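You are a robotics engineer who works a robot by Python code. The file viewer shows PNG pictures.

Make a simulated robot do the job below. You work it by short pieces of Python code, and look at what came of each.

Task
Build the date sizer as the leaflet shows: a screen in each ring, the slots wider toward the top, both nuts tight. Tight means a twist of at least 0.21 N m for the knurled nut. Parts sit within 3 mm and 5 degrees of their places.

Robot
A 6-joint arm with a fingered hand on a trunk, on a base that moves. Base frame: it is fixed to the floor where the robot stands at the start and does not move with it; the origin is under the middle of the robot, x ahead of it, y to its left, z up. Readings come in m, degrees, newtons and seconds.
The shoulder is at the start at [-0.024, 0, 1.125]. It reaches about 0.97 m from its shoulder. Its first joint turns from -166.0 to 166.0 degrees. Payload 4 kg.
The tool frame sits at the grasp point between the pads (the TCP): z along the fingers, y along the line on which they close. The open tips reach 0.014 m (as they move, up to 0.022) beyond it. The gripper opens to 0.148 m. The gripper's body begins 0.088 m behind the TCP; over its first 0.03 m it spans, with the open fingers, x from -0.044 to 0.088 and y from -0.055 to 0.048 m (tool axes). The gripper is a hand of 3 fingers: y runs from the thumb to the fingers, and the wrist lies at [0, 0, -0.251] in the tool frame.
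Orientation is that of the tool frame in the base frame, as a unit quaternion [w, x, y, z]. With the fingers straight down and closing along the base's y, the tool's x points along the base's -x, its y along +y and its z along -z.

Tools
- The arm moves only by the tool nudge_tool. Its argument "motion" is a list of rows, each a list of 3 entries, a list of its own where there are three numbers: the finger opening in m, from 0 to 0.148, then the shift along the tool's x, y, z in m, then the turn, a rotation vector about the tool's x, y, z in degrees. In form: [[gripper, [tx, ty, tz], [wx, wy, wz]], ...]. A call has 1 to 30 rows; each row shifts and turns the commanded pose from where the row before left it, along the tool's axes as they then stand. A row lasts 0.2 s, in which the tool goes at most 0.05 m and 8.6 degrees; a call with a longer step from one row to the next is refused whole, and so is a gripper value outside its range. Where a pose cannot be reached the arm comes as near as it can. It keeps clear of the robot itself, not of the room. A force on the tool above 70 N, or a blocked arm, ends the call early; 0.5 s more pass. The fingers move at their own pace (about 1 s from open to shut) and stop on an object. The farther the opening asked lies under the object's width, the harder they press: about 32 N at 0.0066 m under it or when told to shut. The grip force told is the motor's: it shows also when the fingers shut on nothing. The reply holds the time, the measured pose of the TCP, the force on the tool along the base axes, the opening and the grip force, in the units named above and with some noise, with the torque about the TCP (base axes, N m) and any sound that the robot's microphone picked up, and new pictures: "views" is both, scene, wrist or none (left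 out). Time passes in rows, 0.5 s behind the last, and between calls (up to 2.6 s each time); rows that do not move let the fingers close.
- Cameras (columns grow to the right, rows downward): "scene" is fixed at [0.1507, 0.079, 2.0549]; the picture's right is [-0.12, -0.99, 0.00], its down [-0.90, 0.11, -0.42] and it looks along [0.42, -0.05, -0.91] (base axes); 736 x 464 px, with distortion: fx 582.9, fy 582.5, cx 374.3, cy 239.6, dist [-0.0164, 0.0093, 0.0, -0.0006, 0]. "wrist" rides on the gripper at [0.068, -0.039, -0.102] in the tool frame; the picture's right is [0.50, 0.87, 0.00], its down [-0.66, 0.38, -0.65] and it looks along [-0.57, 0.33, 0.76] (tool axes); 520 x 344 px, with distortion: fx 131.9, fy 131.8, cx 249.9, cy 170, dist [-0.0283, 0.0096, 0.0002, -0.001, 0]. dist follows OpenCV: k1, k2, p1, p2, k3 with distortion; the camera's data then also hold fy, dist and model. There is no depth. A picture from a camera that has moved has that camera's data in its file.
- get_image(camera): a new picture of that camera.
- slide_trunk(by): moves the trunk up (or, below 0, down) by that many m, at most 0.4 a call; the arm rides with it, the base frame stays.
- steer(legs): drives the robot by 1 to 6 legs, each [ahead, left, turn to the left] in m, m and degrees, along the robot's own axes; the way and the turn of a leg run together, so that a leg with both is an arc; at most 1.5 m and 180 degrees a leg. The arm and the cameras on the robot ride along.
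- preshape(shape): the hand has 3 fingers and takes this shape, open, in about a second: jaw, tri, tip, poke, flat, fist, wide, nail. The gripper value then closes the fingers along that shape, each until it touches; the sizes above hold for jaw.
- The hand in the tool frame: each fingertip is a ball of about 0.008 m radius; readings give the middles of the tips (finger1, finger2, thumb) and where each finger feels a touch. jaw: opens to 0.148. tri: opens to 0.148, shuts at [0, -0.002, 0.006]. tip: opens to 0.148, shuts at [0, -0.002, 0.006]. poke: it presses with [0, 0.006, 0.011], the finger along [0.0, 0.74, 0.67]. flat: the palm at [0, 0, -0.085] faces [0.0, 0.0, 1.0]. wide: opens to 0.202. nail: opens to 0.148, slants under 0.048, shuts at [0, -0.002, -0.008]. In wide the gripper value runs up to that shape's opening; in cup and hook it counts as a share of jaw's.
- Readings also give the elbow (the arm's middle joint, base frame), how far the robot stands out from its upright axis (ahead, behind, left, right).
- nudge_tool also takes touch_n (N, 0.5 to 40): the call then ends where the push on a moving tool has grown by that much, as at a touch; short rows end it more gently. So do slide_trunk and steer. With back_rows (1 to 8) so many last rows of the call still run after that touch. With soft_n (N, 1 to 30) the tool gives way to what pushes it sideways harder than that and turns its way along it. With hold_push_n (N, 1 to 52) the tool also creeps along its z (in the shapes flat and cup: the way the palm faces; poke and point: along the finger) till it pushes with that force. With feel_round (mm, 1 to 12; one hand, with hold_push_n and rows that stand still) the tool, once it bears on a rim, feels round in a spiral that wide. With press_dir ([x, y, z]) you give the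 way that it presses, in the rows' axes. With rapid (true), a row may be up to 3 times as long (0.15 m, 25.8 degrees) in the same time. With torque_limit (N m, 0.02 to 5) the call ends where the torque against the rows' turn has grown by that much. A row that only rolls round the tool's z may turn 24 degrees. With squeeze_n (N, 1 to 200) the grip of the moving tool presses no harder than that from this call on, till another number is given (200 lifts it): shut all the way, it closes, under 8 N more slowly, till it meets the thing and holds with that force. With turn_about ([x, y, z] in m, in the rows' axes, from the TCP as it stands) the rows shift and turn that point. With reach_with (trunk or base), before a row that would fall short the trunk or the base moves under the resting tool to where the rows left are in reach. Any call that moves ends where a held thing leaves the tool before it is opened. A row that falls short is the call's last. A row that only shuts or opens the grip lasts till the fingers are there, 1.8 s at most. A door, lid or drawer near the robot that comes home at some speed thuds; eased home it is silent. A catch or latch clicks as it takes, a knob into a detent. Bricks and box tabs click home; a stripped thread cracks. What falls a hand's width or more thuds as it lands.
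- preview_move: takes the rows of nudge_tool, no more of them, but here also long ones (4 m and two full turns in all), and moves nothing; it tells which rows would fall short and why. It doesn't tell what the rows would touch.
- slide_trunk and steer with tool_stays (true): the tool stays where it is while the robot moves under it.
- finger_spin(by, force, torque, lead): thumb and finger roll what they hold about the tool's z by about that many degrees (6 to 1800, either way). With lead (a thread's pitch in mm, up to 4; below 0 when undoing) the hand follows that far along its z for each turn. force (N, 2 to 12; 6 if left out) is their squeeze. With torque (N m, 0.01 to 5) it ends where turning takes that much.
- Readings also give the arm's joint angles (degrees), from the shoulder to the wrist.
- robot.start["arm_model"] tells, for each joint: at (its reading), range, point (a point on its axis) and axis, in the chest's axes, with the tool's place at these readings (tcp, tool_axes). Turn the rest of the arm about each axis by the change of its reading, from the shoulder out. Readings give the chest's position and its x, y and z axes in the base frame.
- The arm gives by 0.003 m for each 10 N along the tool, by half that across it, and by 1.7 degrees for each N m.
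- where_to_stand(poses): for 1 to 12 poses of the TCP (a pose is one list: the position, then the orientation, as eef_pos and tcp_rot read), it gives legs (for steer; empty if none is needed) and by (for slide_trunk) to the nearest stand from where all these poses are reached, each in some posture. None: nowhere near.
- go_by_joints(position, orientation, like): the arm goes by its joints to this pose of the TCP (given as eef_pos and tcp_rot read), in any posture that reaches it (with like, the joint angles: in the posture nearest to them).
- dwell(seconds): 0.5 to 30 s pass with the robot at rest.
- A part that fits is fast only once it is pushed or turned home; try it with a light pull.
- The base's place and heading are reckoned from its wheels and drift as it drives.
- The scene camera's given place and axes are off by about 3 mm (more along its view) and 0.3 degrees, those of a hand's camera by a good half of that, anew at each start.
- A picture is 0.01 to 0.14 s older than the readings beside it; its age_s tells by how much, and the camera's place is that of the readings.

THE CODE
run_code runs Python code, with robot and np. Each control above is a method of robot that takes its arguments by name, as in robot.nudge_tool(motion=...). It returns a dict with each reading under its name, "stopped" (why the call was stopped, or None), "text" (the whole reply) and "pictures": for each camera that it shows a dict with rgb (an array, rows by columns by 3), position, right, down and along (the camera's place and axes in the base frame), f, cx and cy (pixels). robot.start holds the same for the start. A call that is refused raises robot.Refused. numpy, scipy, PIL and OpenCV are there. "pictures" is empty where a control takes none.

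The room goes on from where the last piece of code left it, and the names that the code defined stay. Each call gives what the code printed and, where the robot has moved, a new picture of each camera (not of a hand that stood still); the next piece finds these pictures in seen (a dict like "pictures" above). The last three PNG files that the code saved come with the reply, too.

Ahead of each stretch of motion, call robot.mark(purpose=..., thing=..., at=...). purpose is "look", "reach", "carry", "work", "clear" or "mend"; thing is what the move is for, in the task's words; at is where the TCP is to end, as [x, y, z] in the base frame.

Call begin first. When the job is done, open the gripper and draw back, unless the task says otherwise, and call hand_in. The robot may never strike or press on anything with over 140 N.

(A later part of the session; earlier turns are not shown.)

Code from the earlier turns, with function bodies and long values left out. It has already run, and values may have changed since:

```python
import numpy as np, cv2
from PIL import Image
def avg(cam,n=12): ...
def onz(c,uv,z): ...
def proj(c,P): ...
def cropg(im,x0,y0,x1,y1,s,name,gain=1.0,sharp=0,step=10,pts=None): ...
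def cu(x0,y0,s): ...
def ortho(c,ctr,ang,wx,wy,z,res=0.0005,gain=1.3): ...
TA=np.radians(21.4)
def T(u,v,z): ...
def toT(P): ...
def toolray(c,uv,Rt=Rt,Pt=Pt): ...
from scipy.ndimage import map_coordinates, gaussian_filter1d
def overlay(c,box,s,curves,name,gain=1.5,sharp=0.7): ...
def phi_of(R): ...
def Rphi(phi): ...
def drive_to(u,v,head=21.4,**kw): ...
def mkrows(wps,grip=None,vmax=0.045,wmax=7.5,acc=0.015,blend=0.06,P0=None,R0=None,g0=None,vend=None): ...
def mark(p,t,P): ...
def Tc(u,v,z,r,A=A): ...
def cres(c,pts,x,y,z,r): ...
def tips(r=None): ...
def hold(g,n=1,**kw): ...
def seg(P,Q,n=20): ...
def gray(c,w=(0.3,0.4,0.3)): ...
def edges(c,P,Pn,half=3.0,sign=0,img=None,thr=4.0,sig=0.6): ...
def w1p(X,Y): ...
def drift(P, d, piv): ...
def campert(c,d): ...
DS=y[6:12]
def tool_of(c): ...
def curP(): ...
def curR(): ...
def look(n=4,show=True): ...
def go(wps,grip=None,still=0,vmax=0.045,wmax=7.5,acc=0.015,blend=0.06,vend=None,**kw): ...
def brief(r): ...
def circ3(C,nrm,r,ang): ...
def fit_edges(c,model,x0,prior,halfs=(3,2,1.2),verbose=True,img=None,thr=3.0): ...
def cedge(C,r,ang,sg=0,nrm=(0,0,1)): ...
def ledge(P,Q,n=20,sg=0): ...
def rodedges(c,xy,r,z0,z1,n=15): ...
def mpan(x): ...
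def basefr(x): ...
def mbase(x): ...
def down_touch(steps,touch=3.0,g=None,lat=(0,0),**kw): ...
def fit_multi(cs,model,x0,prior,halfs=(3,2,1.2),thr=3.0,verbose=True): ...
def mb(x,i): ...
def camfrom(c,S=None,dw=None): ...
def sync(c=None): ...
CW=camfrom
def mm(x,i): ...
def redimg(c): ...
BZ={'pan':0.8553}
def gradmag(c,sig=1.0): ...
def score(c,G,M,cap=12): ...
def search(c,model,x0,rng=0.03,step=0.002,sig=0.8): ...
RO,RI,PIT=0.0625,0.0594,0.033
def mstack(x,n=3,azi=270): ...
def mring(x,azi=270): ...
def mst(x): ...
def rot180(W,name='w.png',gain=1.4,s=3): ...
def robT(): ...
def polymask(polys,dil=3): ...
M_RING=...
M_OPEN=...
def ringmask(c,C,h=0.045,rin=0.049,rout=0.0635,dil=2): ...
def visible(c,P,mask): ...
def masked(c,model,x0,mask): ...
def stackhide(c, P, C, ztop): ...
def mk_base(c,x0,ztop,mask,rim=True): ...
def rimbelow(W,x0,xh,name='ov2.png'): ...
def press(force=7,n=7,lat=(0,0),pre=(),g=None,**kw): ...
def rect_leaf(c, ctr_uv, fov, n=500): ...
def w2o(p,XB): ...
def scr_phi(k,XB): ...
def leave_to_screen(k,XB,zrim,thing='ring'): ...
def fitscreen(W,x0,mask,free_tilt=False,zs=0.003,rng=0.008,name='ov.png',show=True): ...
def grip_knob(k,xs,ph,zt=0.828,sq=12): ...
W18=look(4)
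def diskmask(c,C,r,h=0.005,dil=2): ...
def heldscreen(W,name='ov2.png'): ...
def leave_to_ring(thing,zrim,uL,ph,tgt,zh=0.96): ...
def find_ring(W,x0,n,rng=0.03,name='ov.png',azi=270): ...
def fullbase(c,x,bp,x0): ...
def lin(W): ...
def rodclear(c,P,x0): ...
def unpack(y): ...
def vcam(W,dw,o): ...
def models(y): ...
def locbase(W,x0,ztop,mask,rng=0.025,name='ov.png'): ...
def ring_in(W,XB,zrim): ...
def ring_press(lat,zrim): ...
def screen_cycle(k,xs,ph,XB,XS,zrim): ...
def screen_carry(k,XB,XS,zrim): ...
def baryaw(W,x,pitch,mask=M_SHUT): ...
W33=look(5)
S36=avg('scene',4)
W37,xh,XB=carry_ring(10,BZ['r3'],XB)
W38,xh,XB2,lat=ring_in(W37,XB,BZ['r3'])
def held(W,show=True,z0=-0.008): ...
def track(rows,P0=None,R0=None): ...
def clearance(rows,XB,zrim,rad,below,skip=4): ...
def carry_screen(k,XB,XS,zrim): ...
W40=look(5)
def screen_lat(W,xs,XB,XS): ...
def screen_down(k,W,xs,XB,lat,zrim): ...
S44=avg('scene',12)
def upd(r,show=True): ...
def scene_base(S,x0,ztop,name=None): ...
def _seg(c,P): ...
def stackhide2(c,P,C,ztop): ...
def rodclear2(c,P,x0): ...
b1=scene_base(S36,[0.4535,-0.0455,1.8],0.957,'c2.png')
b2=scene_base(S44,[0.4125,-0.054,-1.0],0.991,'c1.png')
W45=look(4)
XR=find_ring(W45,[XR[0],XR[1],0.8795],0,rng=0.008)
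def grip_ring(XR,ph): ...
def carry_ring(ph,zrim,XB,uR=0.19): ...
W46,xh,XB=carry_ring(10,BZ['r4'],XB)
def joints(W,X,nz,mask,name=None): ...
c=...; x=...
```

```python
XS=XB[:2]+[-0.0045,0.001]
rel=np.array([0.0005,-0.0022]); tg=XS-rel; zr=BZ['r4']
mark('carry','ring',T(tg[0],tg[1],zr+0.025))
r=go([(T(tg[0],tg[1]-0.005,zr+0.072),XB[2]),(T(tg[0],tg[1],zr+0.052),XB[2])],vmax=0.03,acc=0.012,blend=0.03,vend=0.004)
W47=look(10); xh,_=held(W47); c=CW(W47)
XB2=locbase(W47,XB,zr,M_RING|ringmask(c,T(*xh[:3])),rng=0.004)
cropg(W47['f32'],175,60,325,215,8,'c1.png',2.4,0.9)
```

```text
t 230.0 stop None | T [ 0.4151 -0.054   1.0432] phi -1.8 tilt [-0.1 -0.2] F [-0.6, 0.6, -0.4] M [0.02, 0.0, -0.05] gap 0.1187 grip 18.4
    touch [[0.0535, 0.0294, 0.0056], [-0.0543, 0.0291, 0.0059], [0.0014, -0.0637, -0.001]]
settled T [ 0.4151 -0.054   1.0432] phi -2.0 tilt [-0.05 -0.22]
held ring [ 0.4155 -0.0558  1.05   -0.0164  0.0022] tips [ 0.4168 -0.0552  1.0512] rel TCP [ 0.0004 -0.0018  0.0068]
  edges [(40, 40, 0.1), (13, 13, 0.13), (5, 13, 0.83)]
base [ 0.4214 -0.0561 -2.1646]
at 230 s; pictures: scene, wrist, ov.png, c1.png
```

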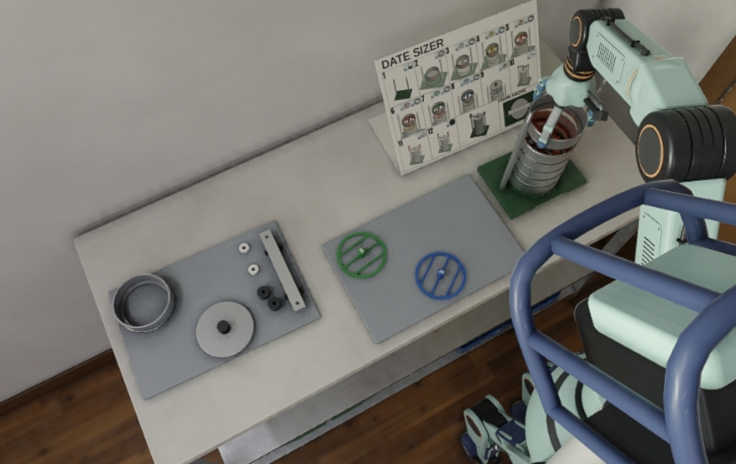

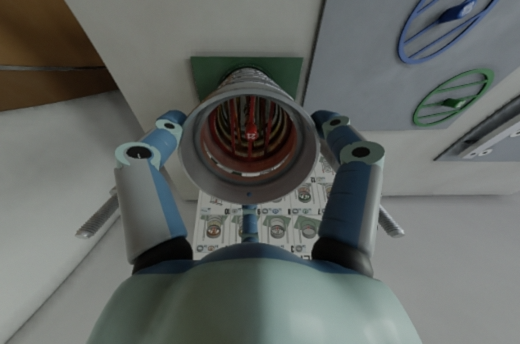

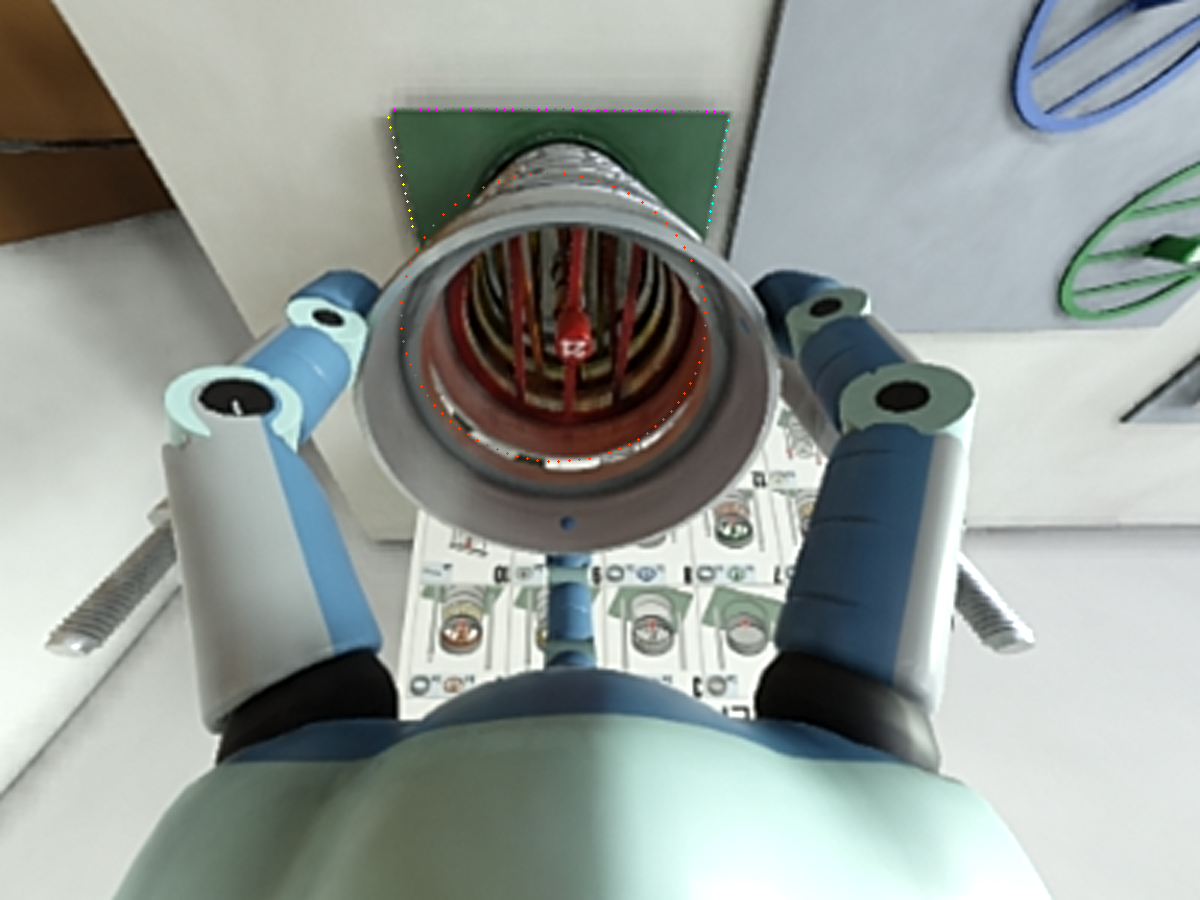

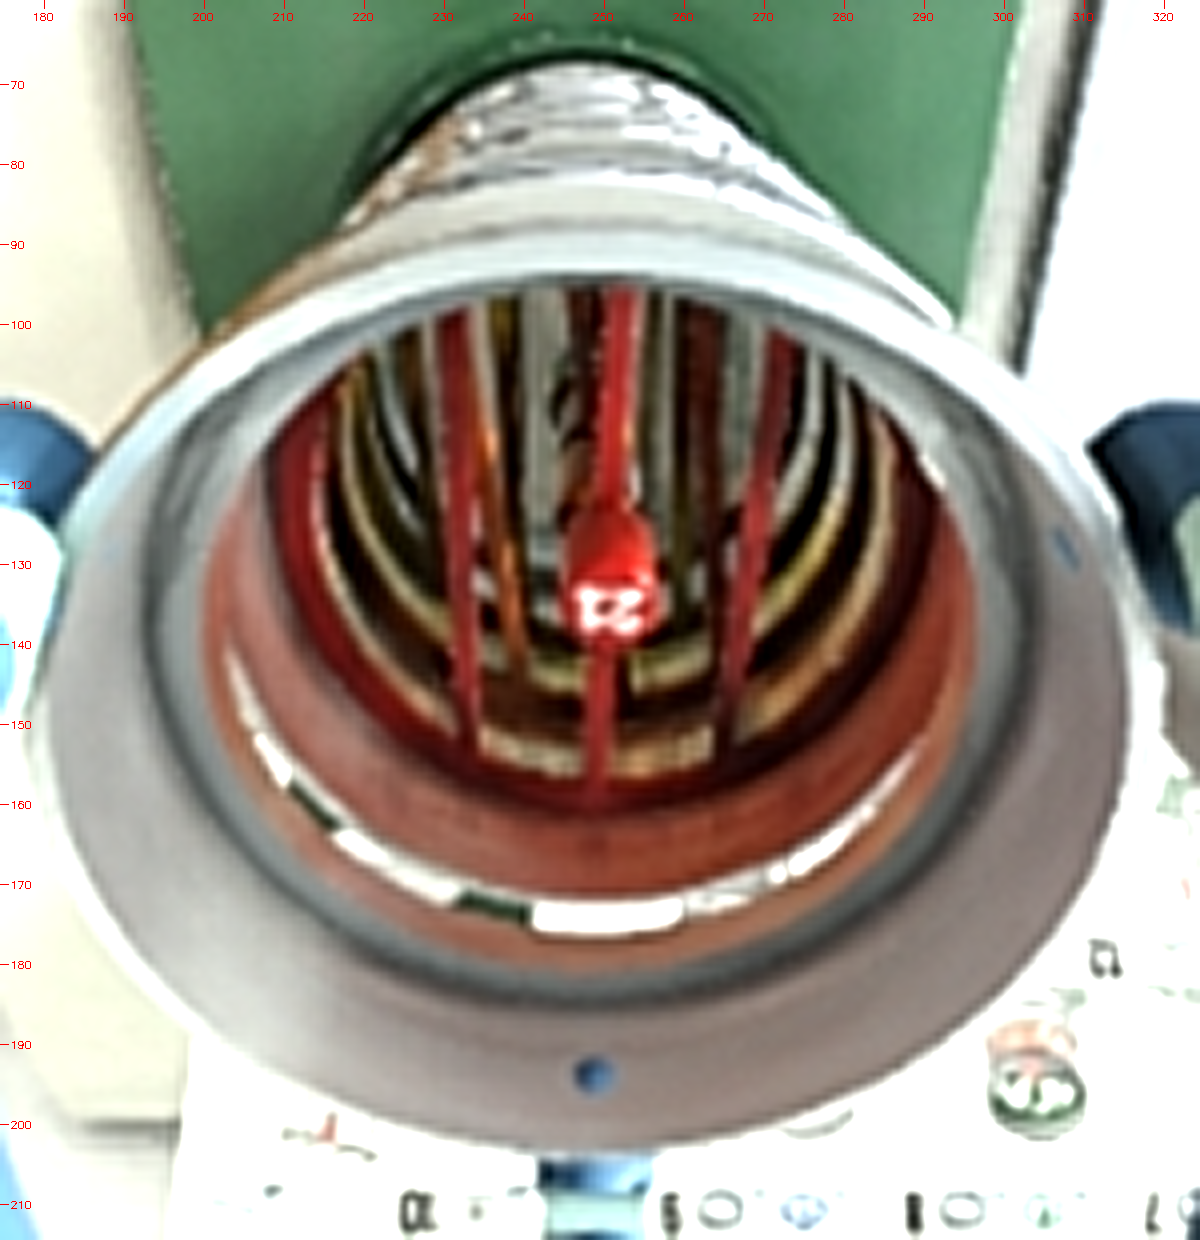

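```python
c=CW(W47)
m=lambda x:[cedge(T(x[0],x[1],0.9915),RI,np.r_[40:141:3],-1)]
x,E=fit_edges(c,m,XS,lambda x:[],halfs=(2.5,1.2,0.8)); print('ring4',x.round(4),'base',XB2.round(4)); X4=x
k8=cu(175,60,8); print('knob top',toT(onz(c,k8(607,610),0.9855)).round(4))
def yaw2(c,p1,p2,z): d=toT(onz(c,p2,z))-toT(onz(c,p1,z)); return round(float(np.degrees(np.arctan2(d[1],d[0]))-90),1)
print('red',yaw2(c,k8(622,290),k8(594,785),0.9625),yaw2(c,k8(453,310),k8(467,735),0.9625),yaw2(c,k8(783,335),k8(727,745),0.9625),'orange',yaw2(c,k8(484,430),k8(520,665),0.9285))
cc=CW(W38); o3=cu(60,20,3); print('orange before',yaw2(cc,o3(507,245),o3(522,400),0.9285),yaw2(cc,o3(620,240),o3(612,395),0.9285),'base 1.05')
ims=[]
for z in (0.9625,0.9285,0.8945,0.8605):
    im=ortho(c,T(x[0],x[1],0)[:2],TA+np.radians(XB2[2]),0.12,0.12,z,0.0003,3.0); ims.append(im)
Image.fromarray(np.hstack(ims)).save('c2.png')
```

```text
edges [(28, 34, 0.15)]
ring4 [ 0.4159 -0.0548] base [ 0.4214 -0.0561 -2.1646]
knob top [ 0.4138 -0.0543  0.9855]
red -4.8 -5.0 -4.1 orange 3.1
orange before 1.0 2.2 base 1.05
at 230 s; pictures: c2.png
```

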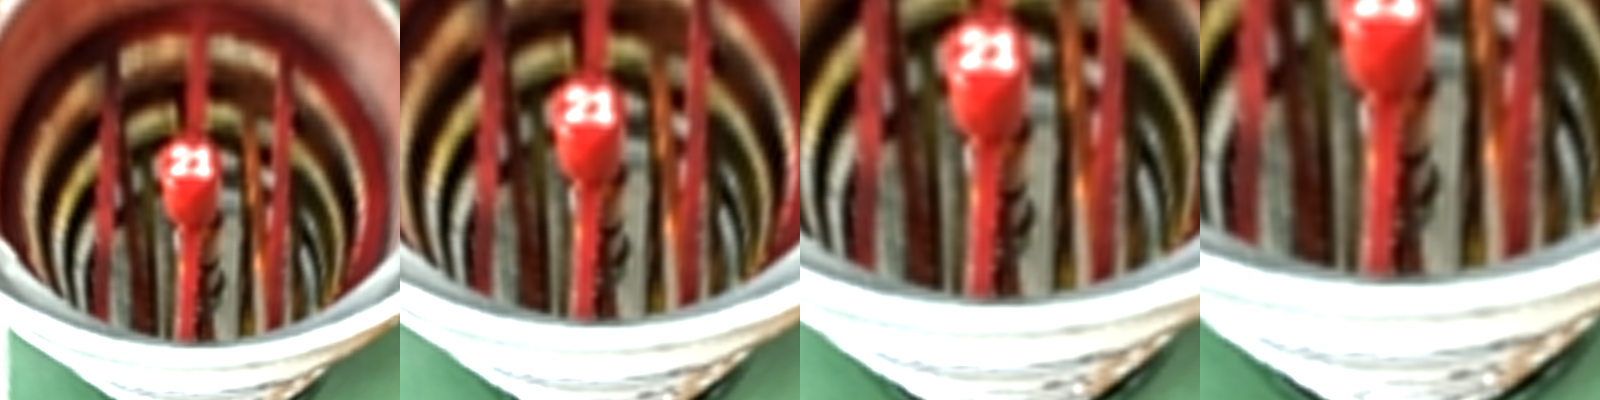

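```python
W47b=look(24,False); c=CW(W47b)
def rectz(c,ctr,yaw,z,name,gam=0.6,half=0.055,res=0.00011):
    im=ortho(c,T(ctr[0],ctr[1],0)[:2],TA+np.radians(yaw),2*half,2*half,z,res,1.0).astype(np.float32)
    u=np.array([np.sin(TA+np.radians(yaw)),-np.cos(TA+np.radians(yaw))]); v=np.array([-u[1],u[0]])
    X,Y=np.meshgrid(np.arange(-half,half,res),np.arange(half,-half,-res)); C=T(ctr[0],ctr[1],z)
    P=np.stack([C[0]+X*u[0]+Y*v[0],C[1]+X*u[1]+Y*v[1],np.full_like(X,z)],-1); uv=proj(c,P.reshape(-1,3)).reshape(*X.shape,2).astype(np.float32)
    im=cv2.remap(c['f32'],uv[...,0],uv[...,1],cv2.INTER_LANCZOS4); im=im+0.8*(im-cv2.GaussianBlur(im,(0,0),12))
    im=(np.clip(im/110,0,1)**gam*255).astype(np.uint8); Image.fromarray(im).save(name); return im
rectz(c,[0.417,-0.0555],XB2[2],0.9285,'c1.png'); rectz(c,[0.418,-0.0555],XB2[2],0.8945,'c2.png')
```

```text
at 230 s; pictures: c1.png, c2.png
```

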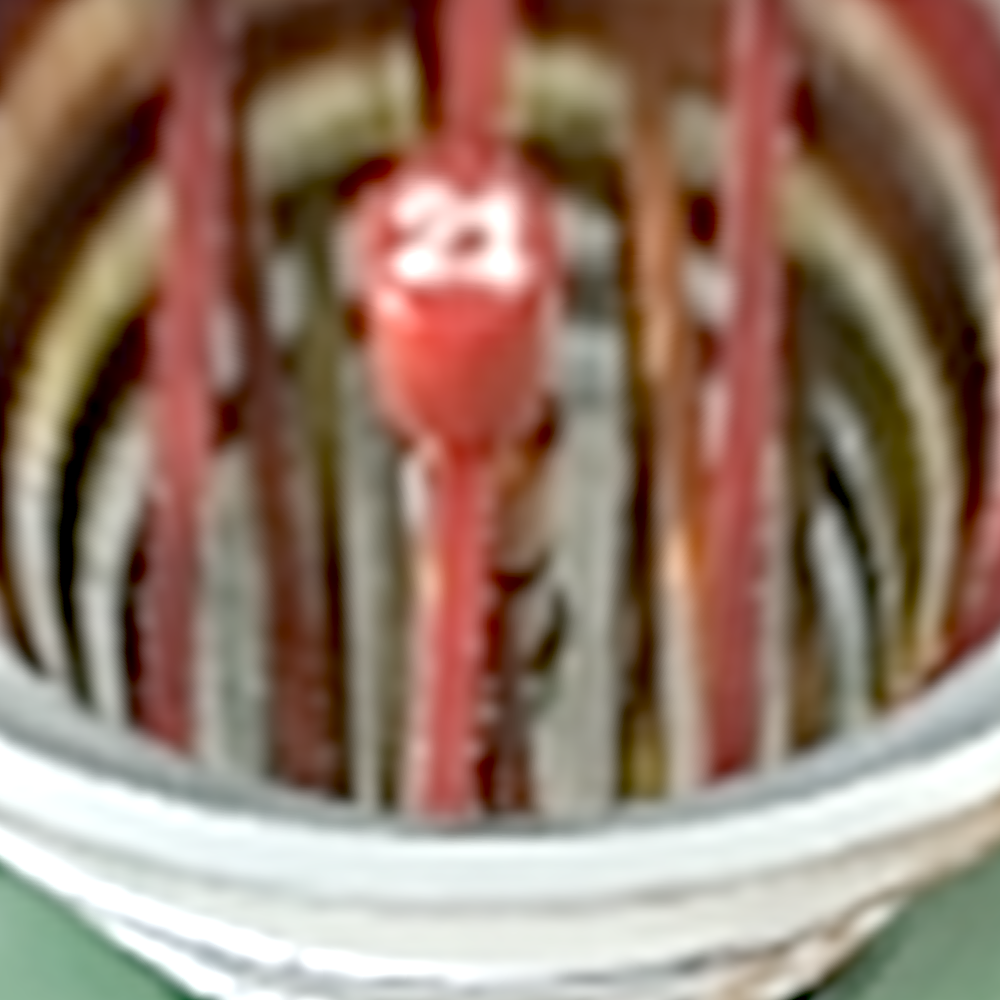

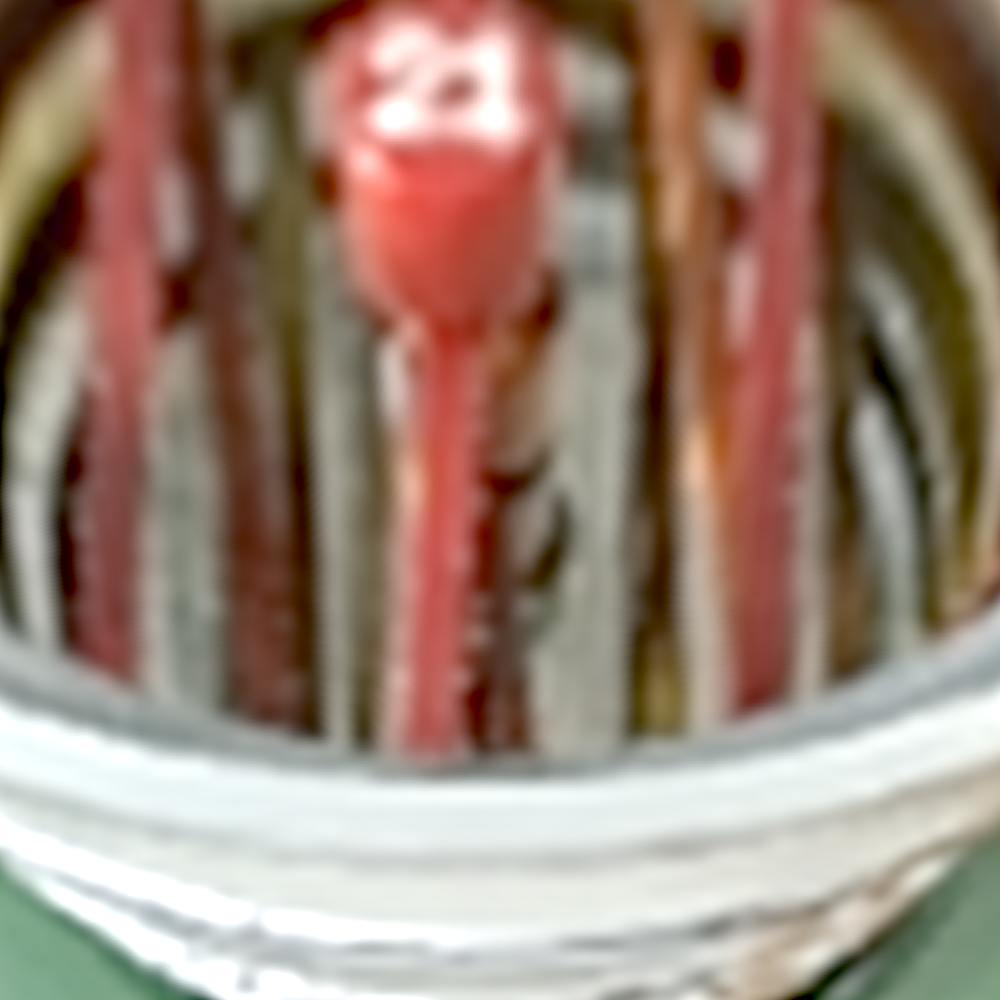

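```python
# leaflet plane from its corners in the scene map
def leafview(W,XBo,XBw,name,box=None,res=0.00025):
    c=CW(W)
    return c
for W,uv,fov,nm in [(W40,(72,252),0.22,'l1'),(W33,(62,272),0.2,'l2'),(W18,(58,312),0.16,'l3'),(W47,(213,230),0.1,'l4'),(W47,(277,230),0.1,'l5'),(W47,(304,196),0.1,'l6')]:
    globals()[nm]=rect_leaf(W,uv,fov,520)
Image.fromarray(np.vstack([np.hstack([l1,l2,l3]),np.hstack([l4,l5,l6])])).save('lf.png')
c=W47; Rt_,Pt_=c['R'],c['P']
for name,ang,pts in [('thumb',270,[(168.7,125.7),(139.3,152.7)])]:
    e=np.array([np.cos(np.radians(ang)),np.sin(np.radians(ang)),0]); n=np.array([-e[1],e[0],0])
    for p_ in pts:
        o,d=toolray(CW(W47),p_,Rt_,Pt_); s_=np.sign(o@n)*0.009; t=(s_-o@n)/(d@n); X=o+t*d; print(name,p_,'r %.4f z %.4f'%(X@e,X[2]))
```

```text
thumb (168.7, 125.7) r 0.0699 z -0.0124
thumb (139.3, 152.7) r 0.0694 z -0.0456
at 230 s; pictures: lf.png
```

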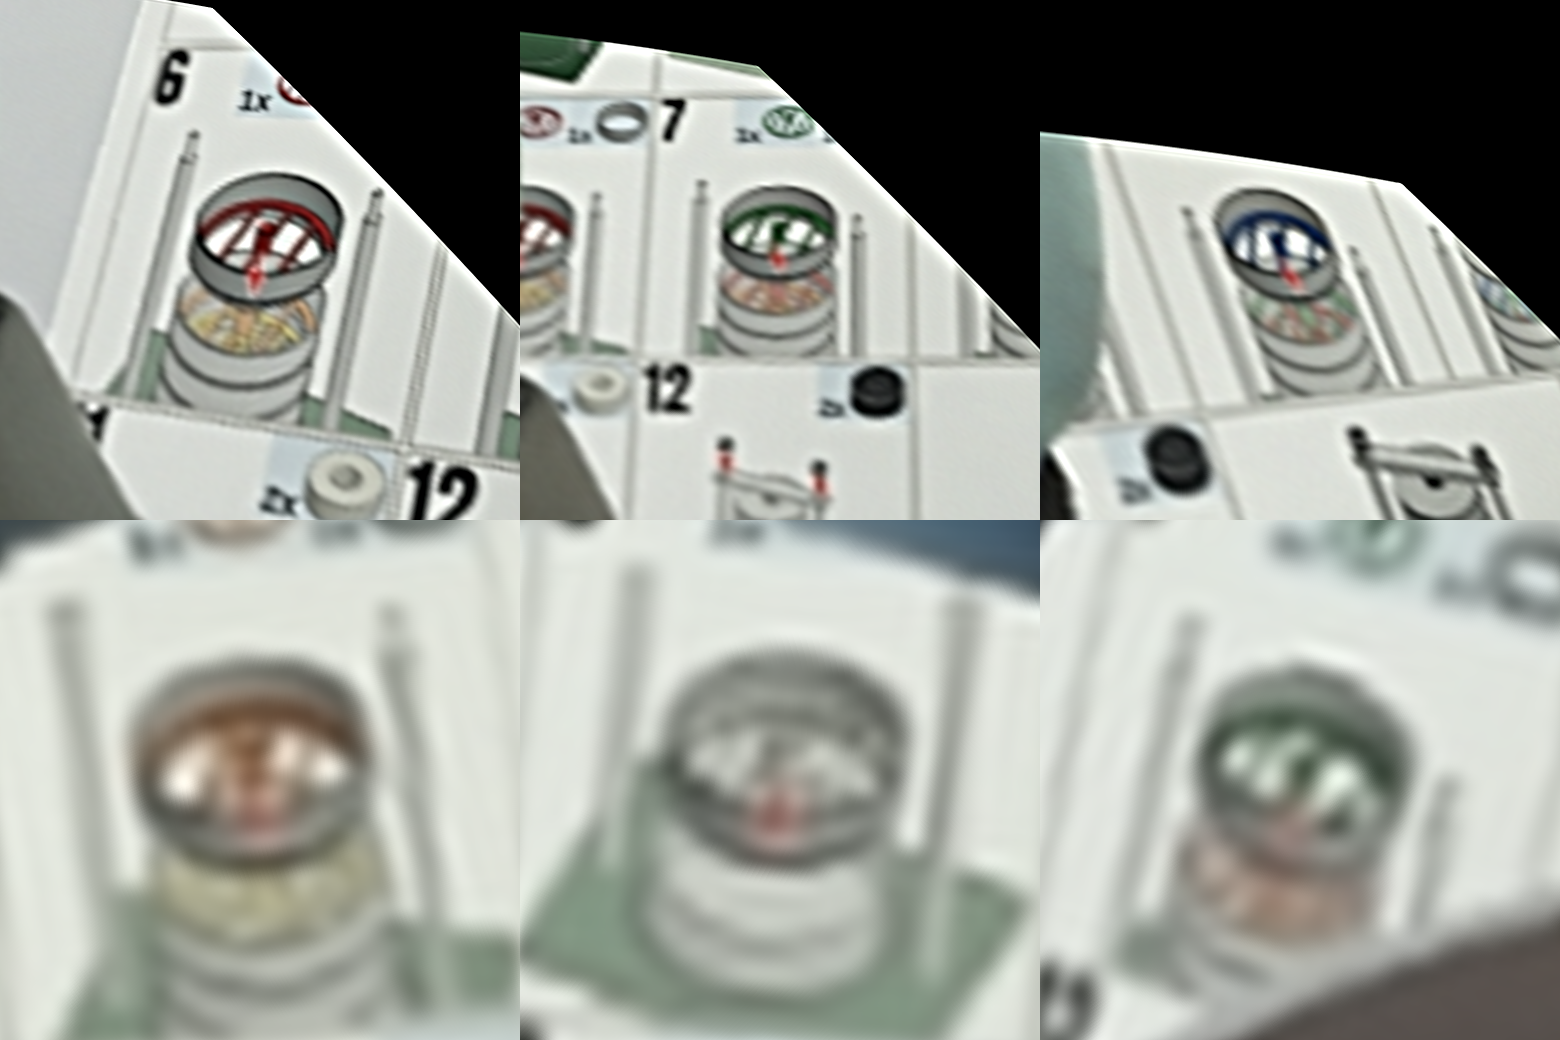

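```python
XB=np.array([0.4207,-0.0562,-2.05]); X4=np.array([0.4159,-0.0548])
def set_aside(spot,zrim,thing):
    sync(); P=toT(curP()); mark('mend',thing,T(spot[0],spot[1],0.838)); zc=max(P[2],zrim+0.052)
    wp=([(T(P[0],P[1],zc),None)] if zc>P[2]+0.002 else [])+[(T(P[0],P[1]-0.135,zc+0.003),None),(T(0.27,P[1]-0.135,zc-0.035),None),(T(spot[0],spot[1],0.90),None),(T(spot[0],spot[1],0.852),None)]
    kw=dict(grip=0.10,blend=0.035,acc=0.012,vend=0.005)
    rows=mkrows(wp,**kw); tr=np.array([toT(p) for p,_ in track(rows)]); 
    print('rod gap',round(float(np.min(np.hypot(tr[:,0]-XB[0]+0.09,tr[:,1]-XB[1]-0.003))-0.07),3),'finger2',round(float(np.min(np.hypot(tr[:,0]-XB[0]+0.09,tr[:,1]+0.07-XB[1]-0.003))-0.02),3))
    r=go(wp,**kw); r=press(4,6,pre=(0.004,)); return r
r=set_aside((0.13,-0.055),0.98,'ring')
W48=look(4); xh,_=held(W48); R5=xh[:3].copy()
```

```text
rod gap 0.014 finger2 0.049
t 233.5 stop None | T [ 0.1294 -0.0526  0.8517] phi -1.8 tilt [-0.05 -0.1 ] F [-0.2, -0.3, -0.5] M [-0.02, 0.03, -0.01] gap 0.1186 grip 18.1
    touch [[0.0531, 0.0288, 0.006], [-0.0546, 0.0294, 0.0061], [0.0016, -0.0641, -0.0013]]
t 235.2 stop None | T [ 0.1303 -0.0523  0.8397] phi -1.8 tilt [-0.15  0.21] F [-1.0, -0.2, 3.4] M [0.2, -0.02, -0.01] gap 0.1184 grip 18.3
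    mean force [-0.09, 0.0, -0.66]
    touch [[0.0525, 0.0287, 0.0055], [-0.0533, 0.0288, 0.0063], [0.0011, -0.0644, -0.0014]]
   F uv [-0.03 -0.08 -0.66] M uv [0.09 0.18]
settled T [ 0.1303 -0.0523  0.8397] phi -1.9 tilt [-0.23  0.1 ]
held ring [ 0.131  -0.0542  0.8469 -0.0122 -0.0072] tips [ 0.132  -0.0535  0.8477] rel TCP [ 0.0007 -0.0019  0.0072]
at 235 s; pictures: scene, wrist
```

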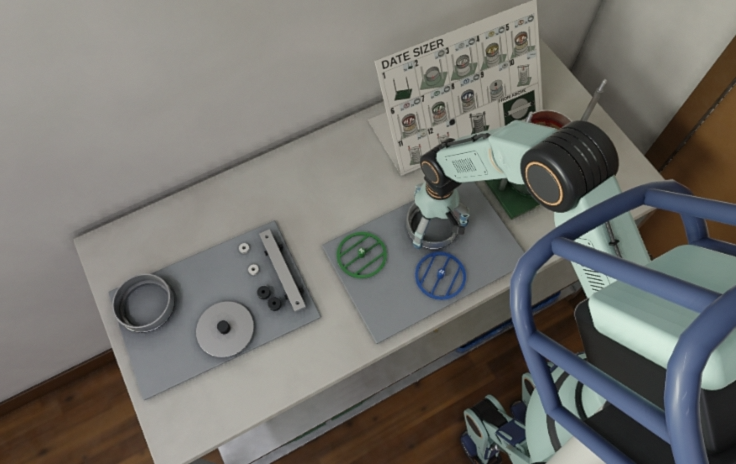

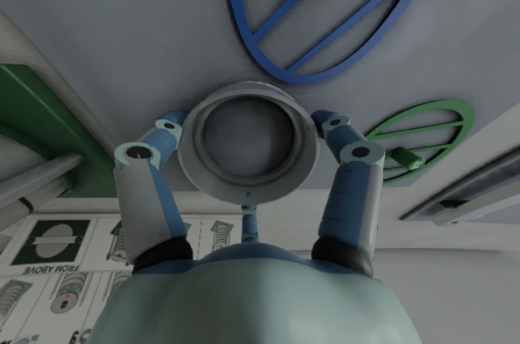

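```python
def handpts(g):
    rt=0.008+g/2; pts=[]
    prof=np.array([(rt,0.006,0.009),(min(rt+0.003+0.01*(1-g/0.148),0.081),-0.012,0.011),(0.048+0.022*min(g/0.1,1),-0.045,0.013),(0.04,-0.085,0.014)])
    pr=np.vstack([np.linspace(prof[i],prof[i+1],4) for i in range(3)])
    for a_ in (30,150,270):
        e=np.array([np.cos(np.radians(a_)),np.sin(np.radians(a_))]); pts+=[(r_*e[0],r_*e[1],z,rad) for r_,z,rad in pr]
    pts+=[(0,0,z,0.052) for z in (-0.12,-0.15,-0.18,-0.21,-0.25)]+[(0.072,-0.041,-0.11,0.022),(0.05,-0.03,-0.125,0.02)]
    return np.array(pts)
def check(rows,XB,ztop,heldr=0,heldz=(0,0),skip0=0,skip1=0,rodtop=1.118):
    tr=track(rows); gs=[rows[0][0]]+[r_[0] for r_ in rows]; C,eu,ev=basefr(XB); best={'rod':9,'stack':9}
    for i in range(len(tr)-1):
        for t in (0.25,0.5,0.75,1):
            P=tr[i][0]*(1-t)+tr[i+1][0]*t; R=tr[i+1][1]; H=handpts(max(gs[i],gs[i+1]) if not heldr>0.06 else 0.12)
            if heldr:
                a_=np.radians(np.arange(0,360,10)); H=np.vstack([H]+[np.c_[heldr*np.cos(a_),heldr*np.sin(a_),np.full(36,z),np.zeros(36)] for z in heldz])
            Q=P+R.apply(H[:,:3])
            for s_ in (1,-1):
                A_=C+s_*0.09*eu; d=np.hypot(np.maximum(np.hypot(Q[:,0]-A_[0],Q[:,1]-A_[1])-0.007,0),np.maximum(Q[:,2]-rodtop,0))-H[:,3]; best['rod']=min(best['rod'],d.min())
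            if skip0<=i<len(tr)-1-skip1:
                d=np.hypot(np.maximum(np.hypot(Q[:,0]-C[0],Q[:,1]-C[1])-0.0625,0),np.maximum(Q[:,2]-ztop,0))-H[:,3]; best['stack']=min(best['stack'],d.min())
    return {k:round(float(v),4) for k,v in best.items()}
def safe_go(wp,XB,ztop,heldr=0,heldz=(0,0),skip0=0,skip1=0,lim=0.008,gokw={},**kw):
    sync(); rows=mkrows(wp,**kw); cl=check(rows,XB,ztop,heldr,heldz,skip0,skip1); print('rows',len(rows),'clearance',cl); assert min(cl.values())>lim
    return go(wp,**kw,**gokw)
def to_ring_top(xy,zrim,ph,XB,thing='ring',purpose='mend'):
    sync(); P=toT(curP()); tg=toT(T(xy[0],xy[1],zrim-0.008)-Rphi(ph).apply([0.0005,-0.0015,0])); zc=zrim+0.034; vf=xy[1]-0.135
    mark(purpose,thing,T(*tg))
    wp=[(T(P[0],P[1],0.89),None,0.148),(T(max(0.27,P[0]+0.02),min(vf,P[1]),max(zc-0.03,0.9)),ph),(T(0.34,vf,zc),ph),(T(tg[0],vf,zc),ph),(T(tg[0],tg[1],zc),ph),(T(tg[0],tg[1],zrim+0.022),ph)]
    safe_go(wp,XB,zrim,grip=0.142,blend=0.035,acc=0.012,vend=0.004,lim=0.006); return tg
mark('mend','ring',T(0.13,-0.052,0.89)); hold(0.142)
tg=to_ring_top(X4,0.991,-2.05,XB)
W49=look(6); XR=find_ring(W49,[X4[0],X4[1],0.9915],0,rng=0.004,name=None); XB2=locbase(W49,XB,0.991,M_OPEN,rng=0.003)
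```

```text
t 236.7 stop None | T [ 0.1302 -0.0523  0.8398] phi -1.8 tilt [-0.26  0.26] F [-0.2, 0.5, -0.4] M [-0.02, -0.02, 0.06] gap 0.1428 grip 0.0
    mean force [0.02, -0.02, -0.09]
rows 17 clearance {'rod': 0.0202, 'stack': 0.0117}
t 240.6 stop None | T [ 0.4154 -0.0536  1.0114] phi -1.8 tilt [0. 0.] F [-0.2, -0.6, 0.2] M [-0.01, 0.03, -0.02] gap 0.1472 grip 0.1
settled T [ 0.4154 -0.0536  1.0114] phi -1.8 tilt [0.15 0.06]
  edges [(70, 72, 0.09)]
ring [ 0.4148 -0.0544  0.9906]
  edges [(40, 40, 0.19), (15, 15, 0.38), (2, 13, 0.3), (15, 17, 0.57), (10, 12, 0.16), (6, 6, 0.1), (10, 10, 0.18)]
base [ 0.4201 -0.0558 -1.7586]
at 241 s; pictures: scene, wrist, ov.png
```

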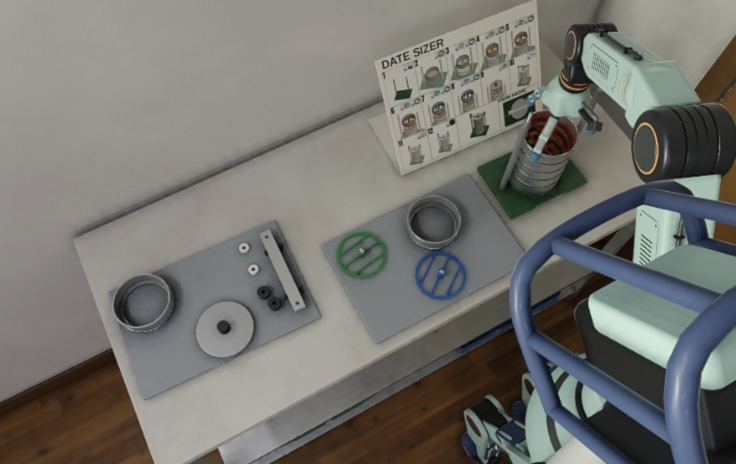

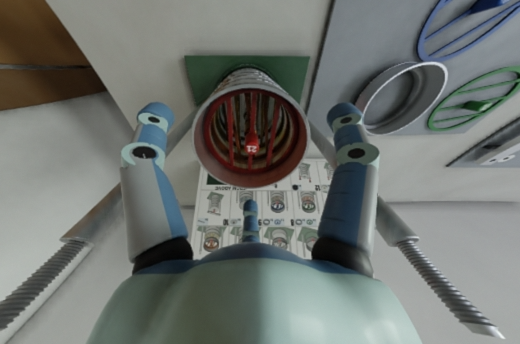

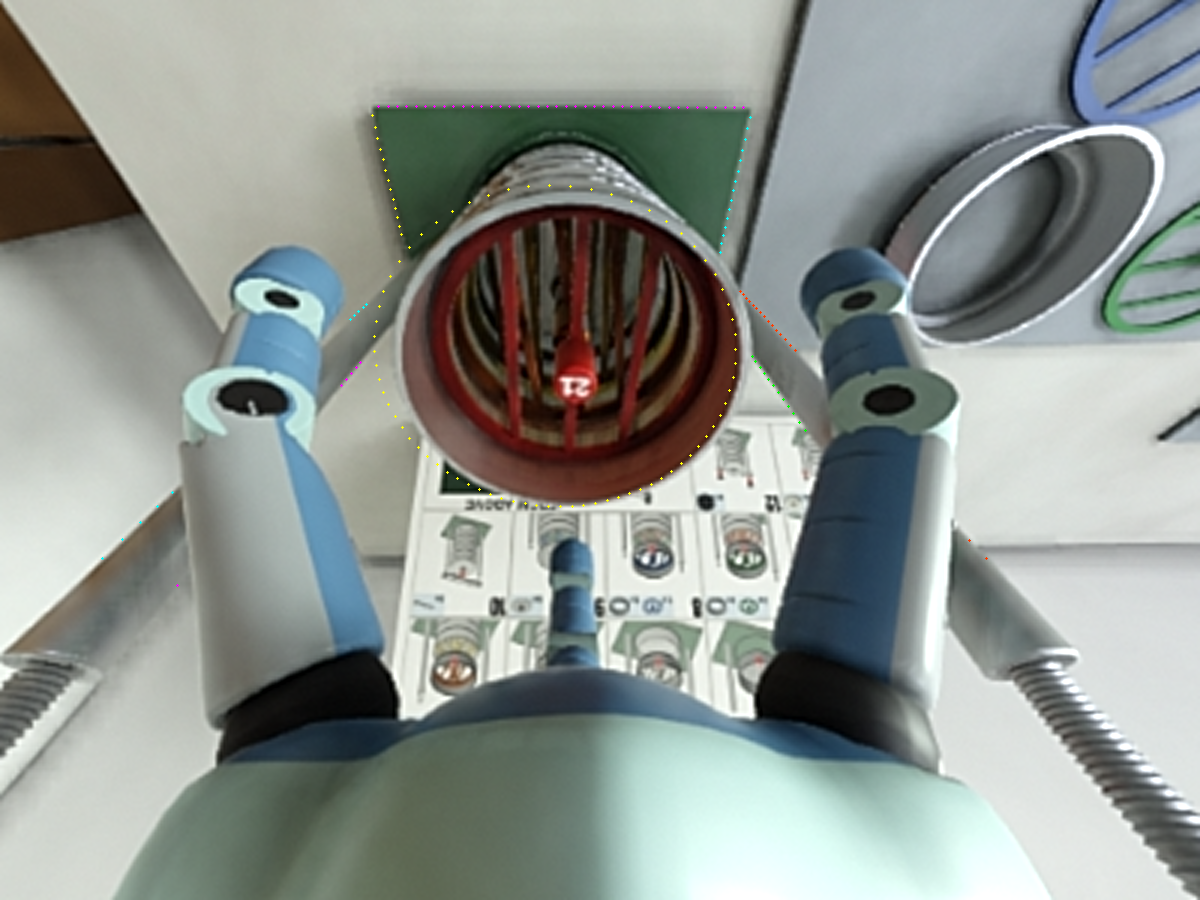

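```python
XB=np.array([0.4205,-0.056,-1.95])
def grip_here(XR,ph,purpose='mend',thing='ring'):
    tg=T(XR[0],XR[1],XR[2]-0.008)-Rphi(ph).apply([0.0005,-0.0015,0]); mark(purpose,thing,tg)
    r=go([(tg,ph)],grip=0.148,vmax=0.015,acc=0.008,vend=0.004)
    e=toT(r['eef_pos'])-toT(tg); print('   err',e.round(4)); assert np.hypot(e[0],e[1])<0.005 and abs(r['contact_force'][2])<3
    r=hold(0.10,squeeze_n=18); print(tips()[0].round(4)); assert 0.116<r['finger_gap']<0.125 and len(r.get('touch',[]))==3
grip_here(XR,-2.0)
sync(); P=toT(curP()); spot=(0.225,-0.18); mark('mend','ring',T(spot[0],spot[1],0.839))
wp=[(T(P[0],P[1],P[2]+0.045),None),(T(P[0]+0.002,P[1]-0.135,P[2]+0.045),None),(T(0.29,-0.195,0.98),None),(T(spot[0],spot[1],0.90),None),(T(spot[0],spot[1],0.852),None)]
safe_go(wp,XB,0.957,heldr=0.0625,heldz=(-0.008,0.036),skip0=4,grip=0.10,blend=0.025,acc=0.008,vend=0.005,vmax=0.04)
r=press(4,6,pre=(0.004,))
W50=look(4); xh,_=held(W50); R4=xh[:3].copy()
S50=avg('scene',4); cropg(S50['f32'],460,75,620,230,6,'c2.png',1.6,0.7)
```

```text
t 241.8 stop None | T [ 0.4128 -0.0537  0.9836] phi -2.4 tilt [0.15 0.05] F [-0.7, 0.1, -0.3] M [0.01, -0.01, -0.03] gap 0.1472 grip 0.0
   err [-0.001  -0.0005  0.001 ]
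t 243.0 stop None | T [ 0.4128 -0.0536  0.9838] phi -2.4 tilt [0.05 0.1 ] F [0.6, -0.8, -0.4] M [0.06, 0.02, 0.01] gap 0.1201 grip 18.4
    mean force [0.16, -0.43, 0.05]
    touch [[0.0498, 0.0288, 0.0071], [-0.0539, 0.0323, 0.0061], [-0.0009, -0.0651, -0.002]]
[-0.0038 -0.0039  0.0672]
rows 17 clearance {'rod': 0.0128, 'stack': 0.0265}
t 246.9 stop None | T [ 0.2242 -0.1803  0.8523] phi -2.4 tilt [0.15 0.05] F [0.2, 0.4, -1.5] M [-0.01, -0.02, 0.0] gap 0.1201 grip 18.3
    touch [[0.0491, 0.0296, 0.0069], [-0.0553, 0.0324, 0.0061], [-0.0013, -0.0639, -0.0023]]
t 248.8 stop None | T [ 0.2248 -0.1815  0.8395] phi -2.4 tilt [0.15 0.05] F [-0.4, 0.6, -1.4] M [0.0, 0.0, -0.01] gap 0.12 grip 17.6
    mean force [-0.07, 0.23, -1.63]
    touch [[0.0492, 0.0303, 0.0075], [-0.0535, 0.0332, 0.0056], [-0.0008, -0.064, -0.0011]]
   F uv [-0.24  0.02 -1.63] M uv [0. 0.]
settled T [ 0.2248 -0.1815  0.8395] phi -2.2 tilt [0.11 0.06]
held ring [ 0.2279 -0.1809  0.8472 -0.0069  0.0057] tips [ 0.2289 -0.1803  0.8475] rel TCP [0.0031 0.0007 0.0077]
at 249 s; pictures: scene, wrist, c2.png
```

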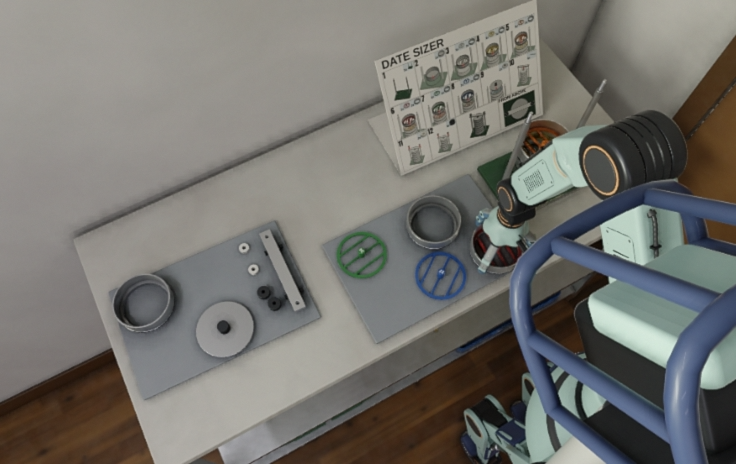

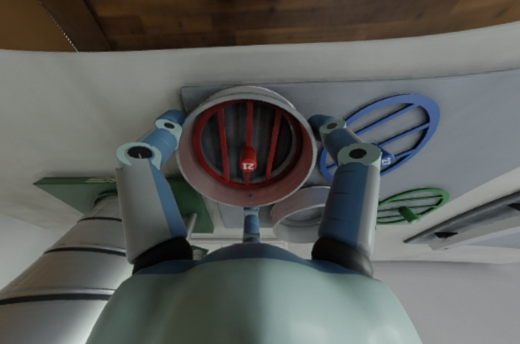

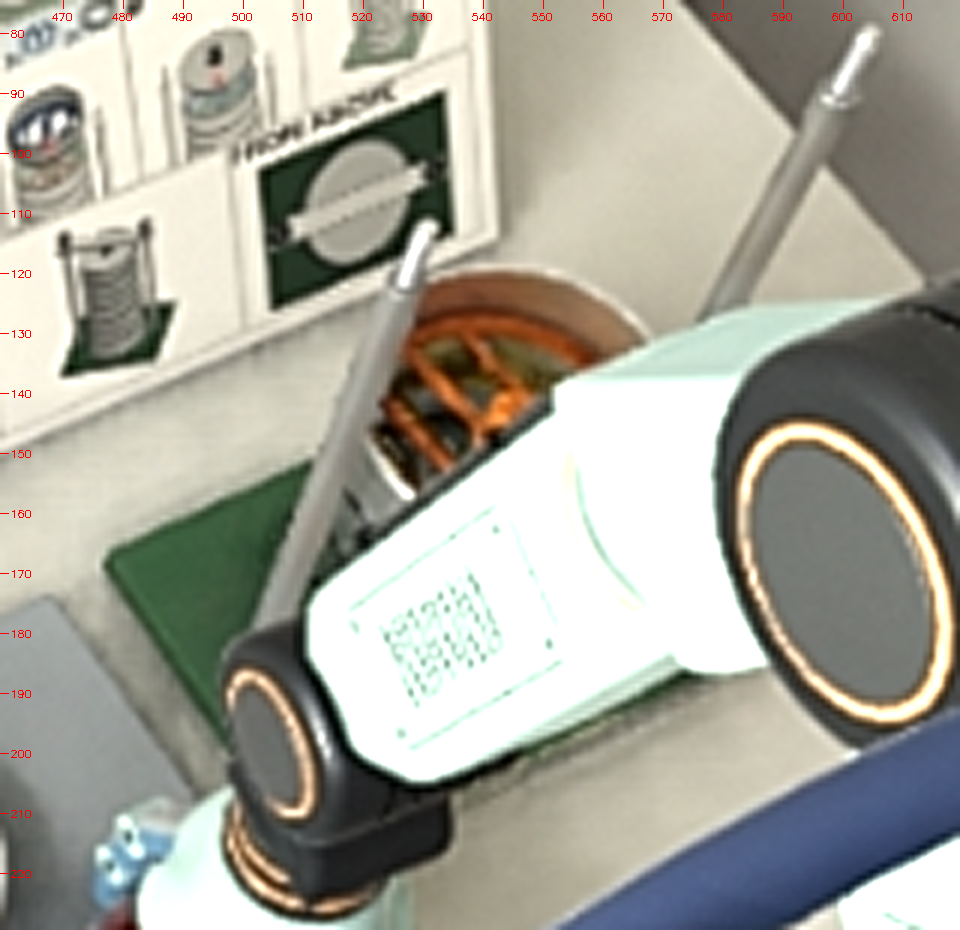

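```python
r=press(3,2); hold(0.142)
tg=to_ring_top(XB[:2]+[-0.004,0.001],0.957,1.0,XB)
W51=look(20); XR=find_ring(W51,[XB[0]-0.004,XB[1]+0.001,0.957],0,rng=0.004,name=None); XB2=locbase(W51,XB,0.957,M_OPEN,rng=0.003)
c=CW(W51); rectz(c,XB2,XB2[2],0.9285,'c1.png',half=0.065,res=0.00013); rectz(c,XB2,XB2[2],0.8945,'c2.png',half=0.065,res=0.00013)
```

```text
t 249.9 stop None | T [ 0.2235 -0.1804  0.8393] phi -2.3 tilt [-0.05  0.15] F [0.3, -0.4, 2.9] M [0.05, 0.06, 0.0] gap 0.12 grip 17.8
    mean force [-0.17, -0.3, 1.39]
    touch [[0.0489, 0.0302, 0.0067], [-0.0534, 0.0328, 0.0062], [-0.0008, -0.064, -0.0006]]
   F uv [ 0.22 -0.27  1.39] M uv [-0.04  0.07]
t 251.6 stop None | T [ 0.2235 -0.1804  0.8393] phi -2.3 tilt [0.15 0.05] F [-0.5, -0.9, -0.4] M [-0.01, -0.01, 0.03] gap 0.1416 grip 0.1
    mean force [0.12, -0.01, 0.21]
rows 14 clearance {'rod': 0.0236, 'stack': 0.0123}
t 254.7 stop None | T [ 0.415  -0.0537  0.9766] phi 1.0 tilt [ 0.05 -0.15] F [0.1, -0.6, 0.7] M [0.0, -0.01, -0.04] gap 0.1468 grip 0.0
settled T [ 0.415  -0.0537  0.9766] phi 1.1 tilt [ 0.08 -0.24]
  edges [(68, 72, 0.11)]
ring [ 0.4151 -0.0549  0.9575]
  edges [(38, 40, 0.17), (15, 15, 0.33), (3, 14, 0.3), (20, 21, 0.25), (16, 16, 0.09), (12, 13, 0.08), (16, 16, 0.02)]
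base [ 0.4195 -0.0559 -1.8668]
at 255 s; pictures: scene, wrist, ov.png, c1.png, c2.png
```

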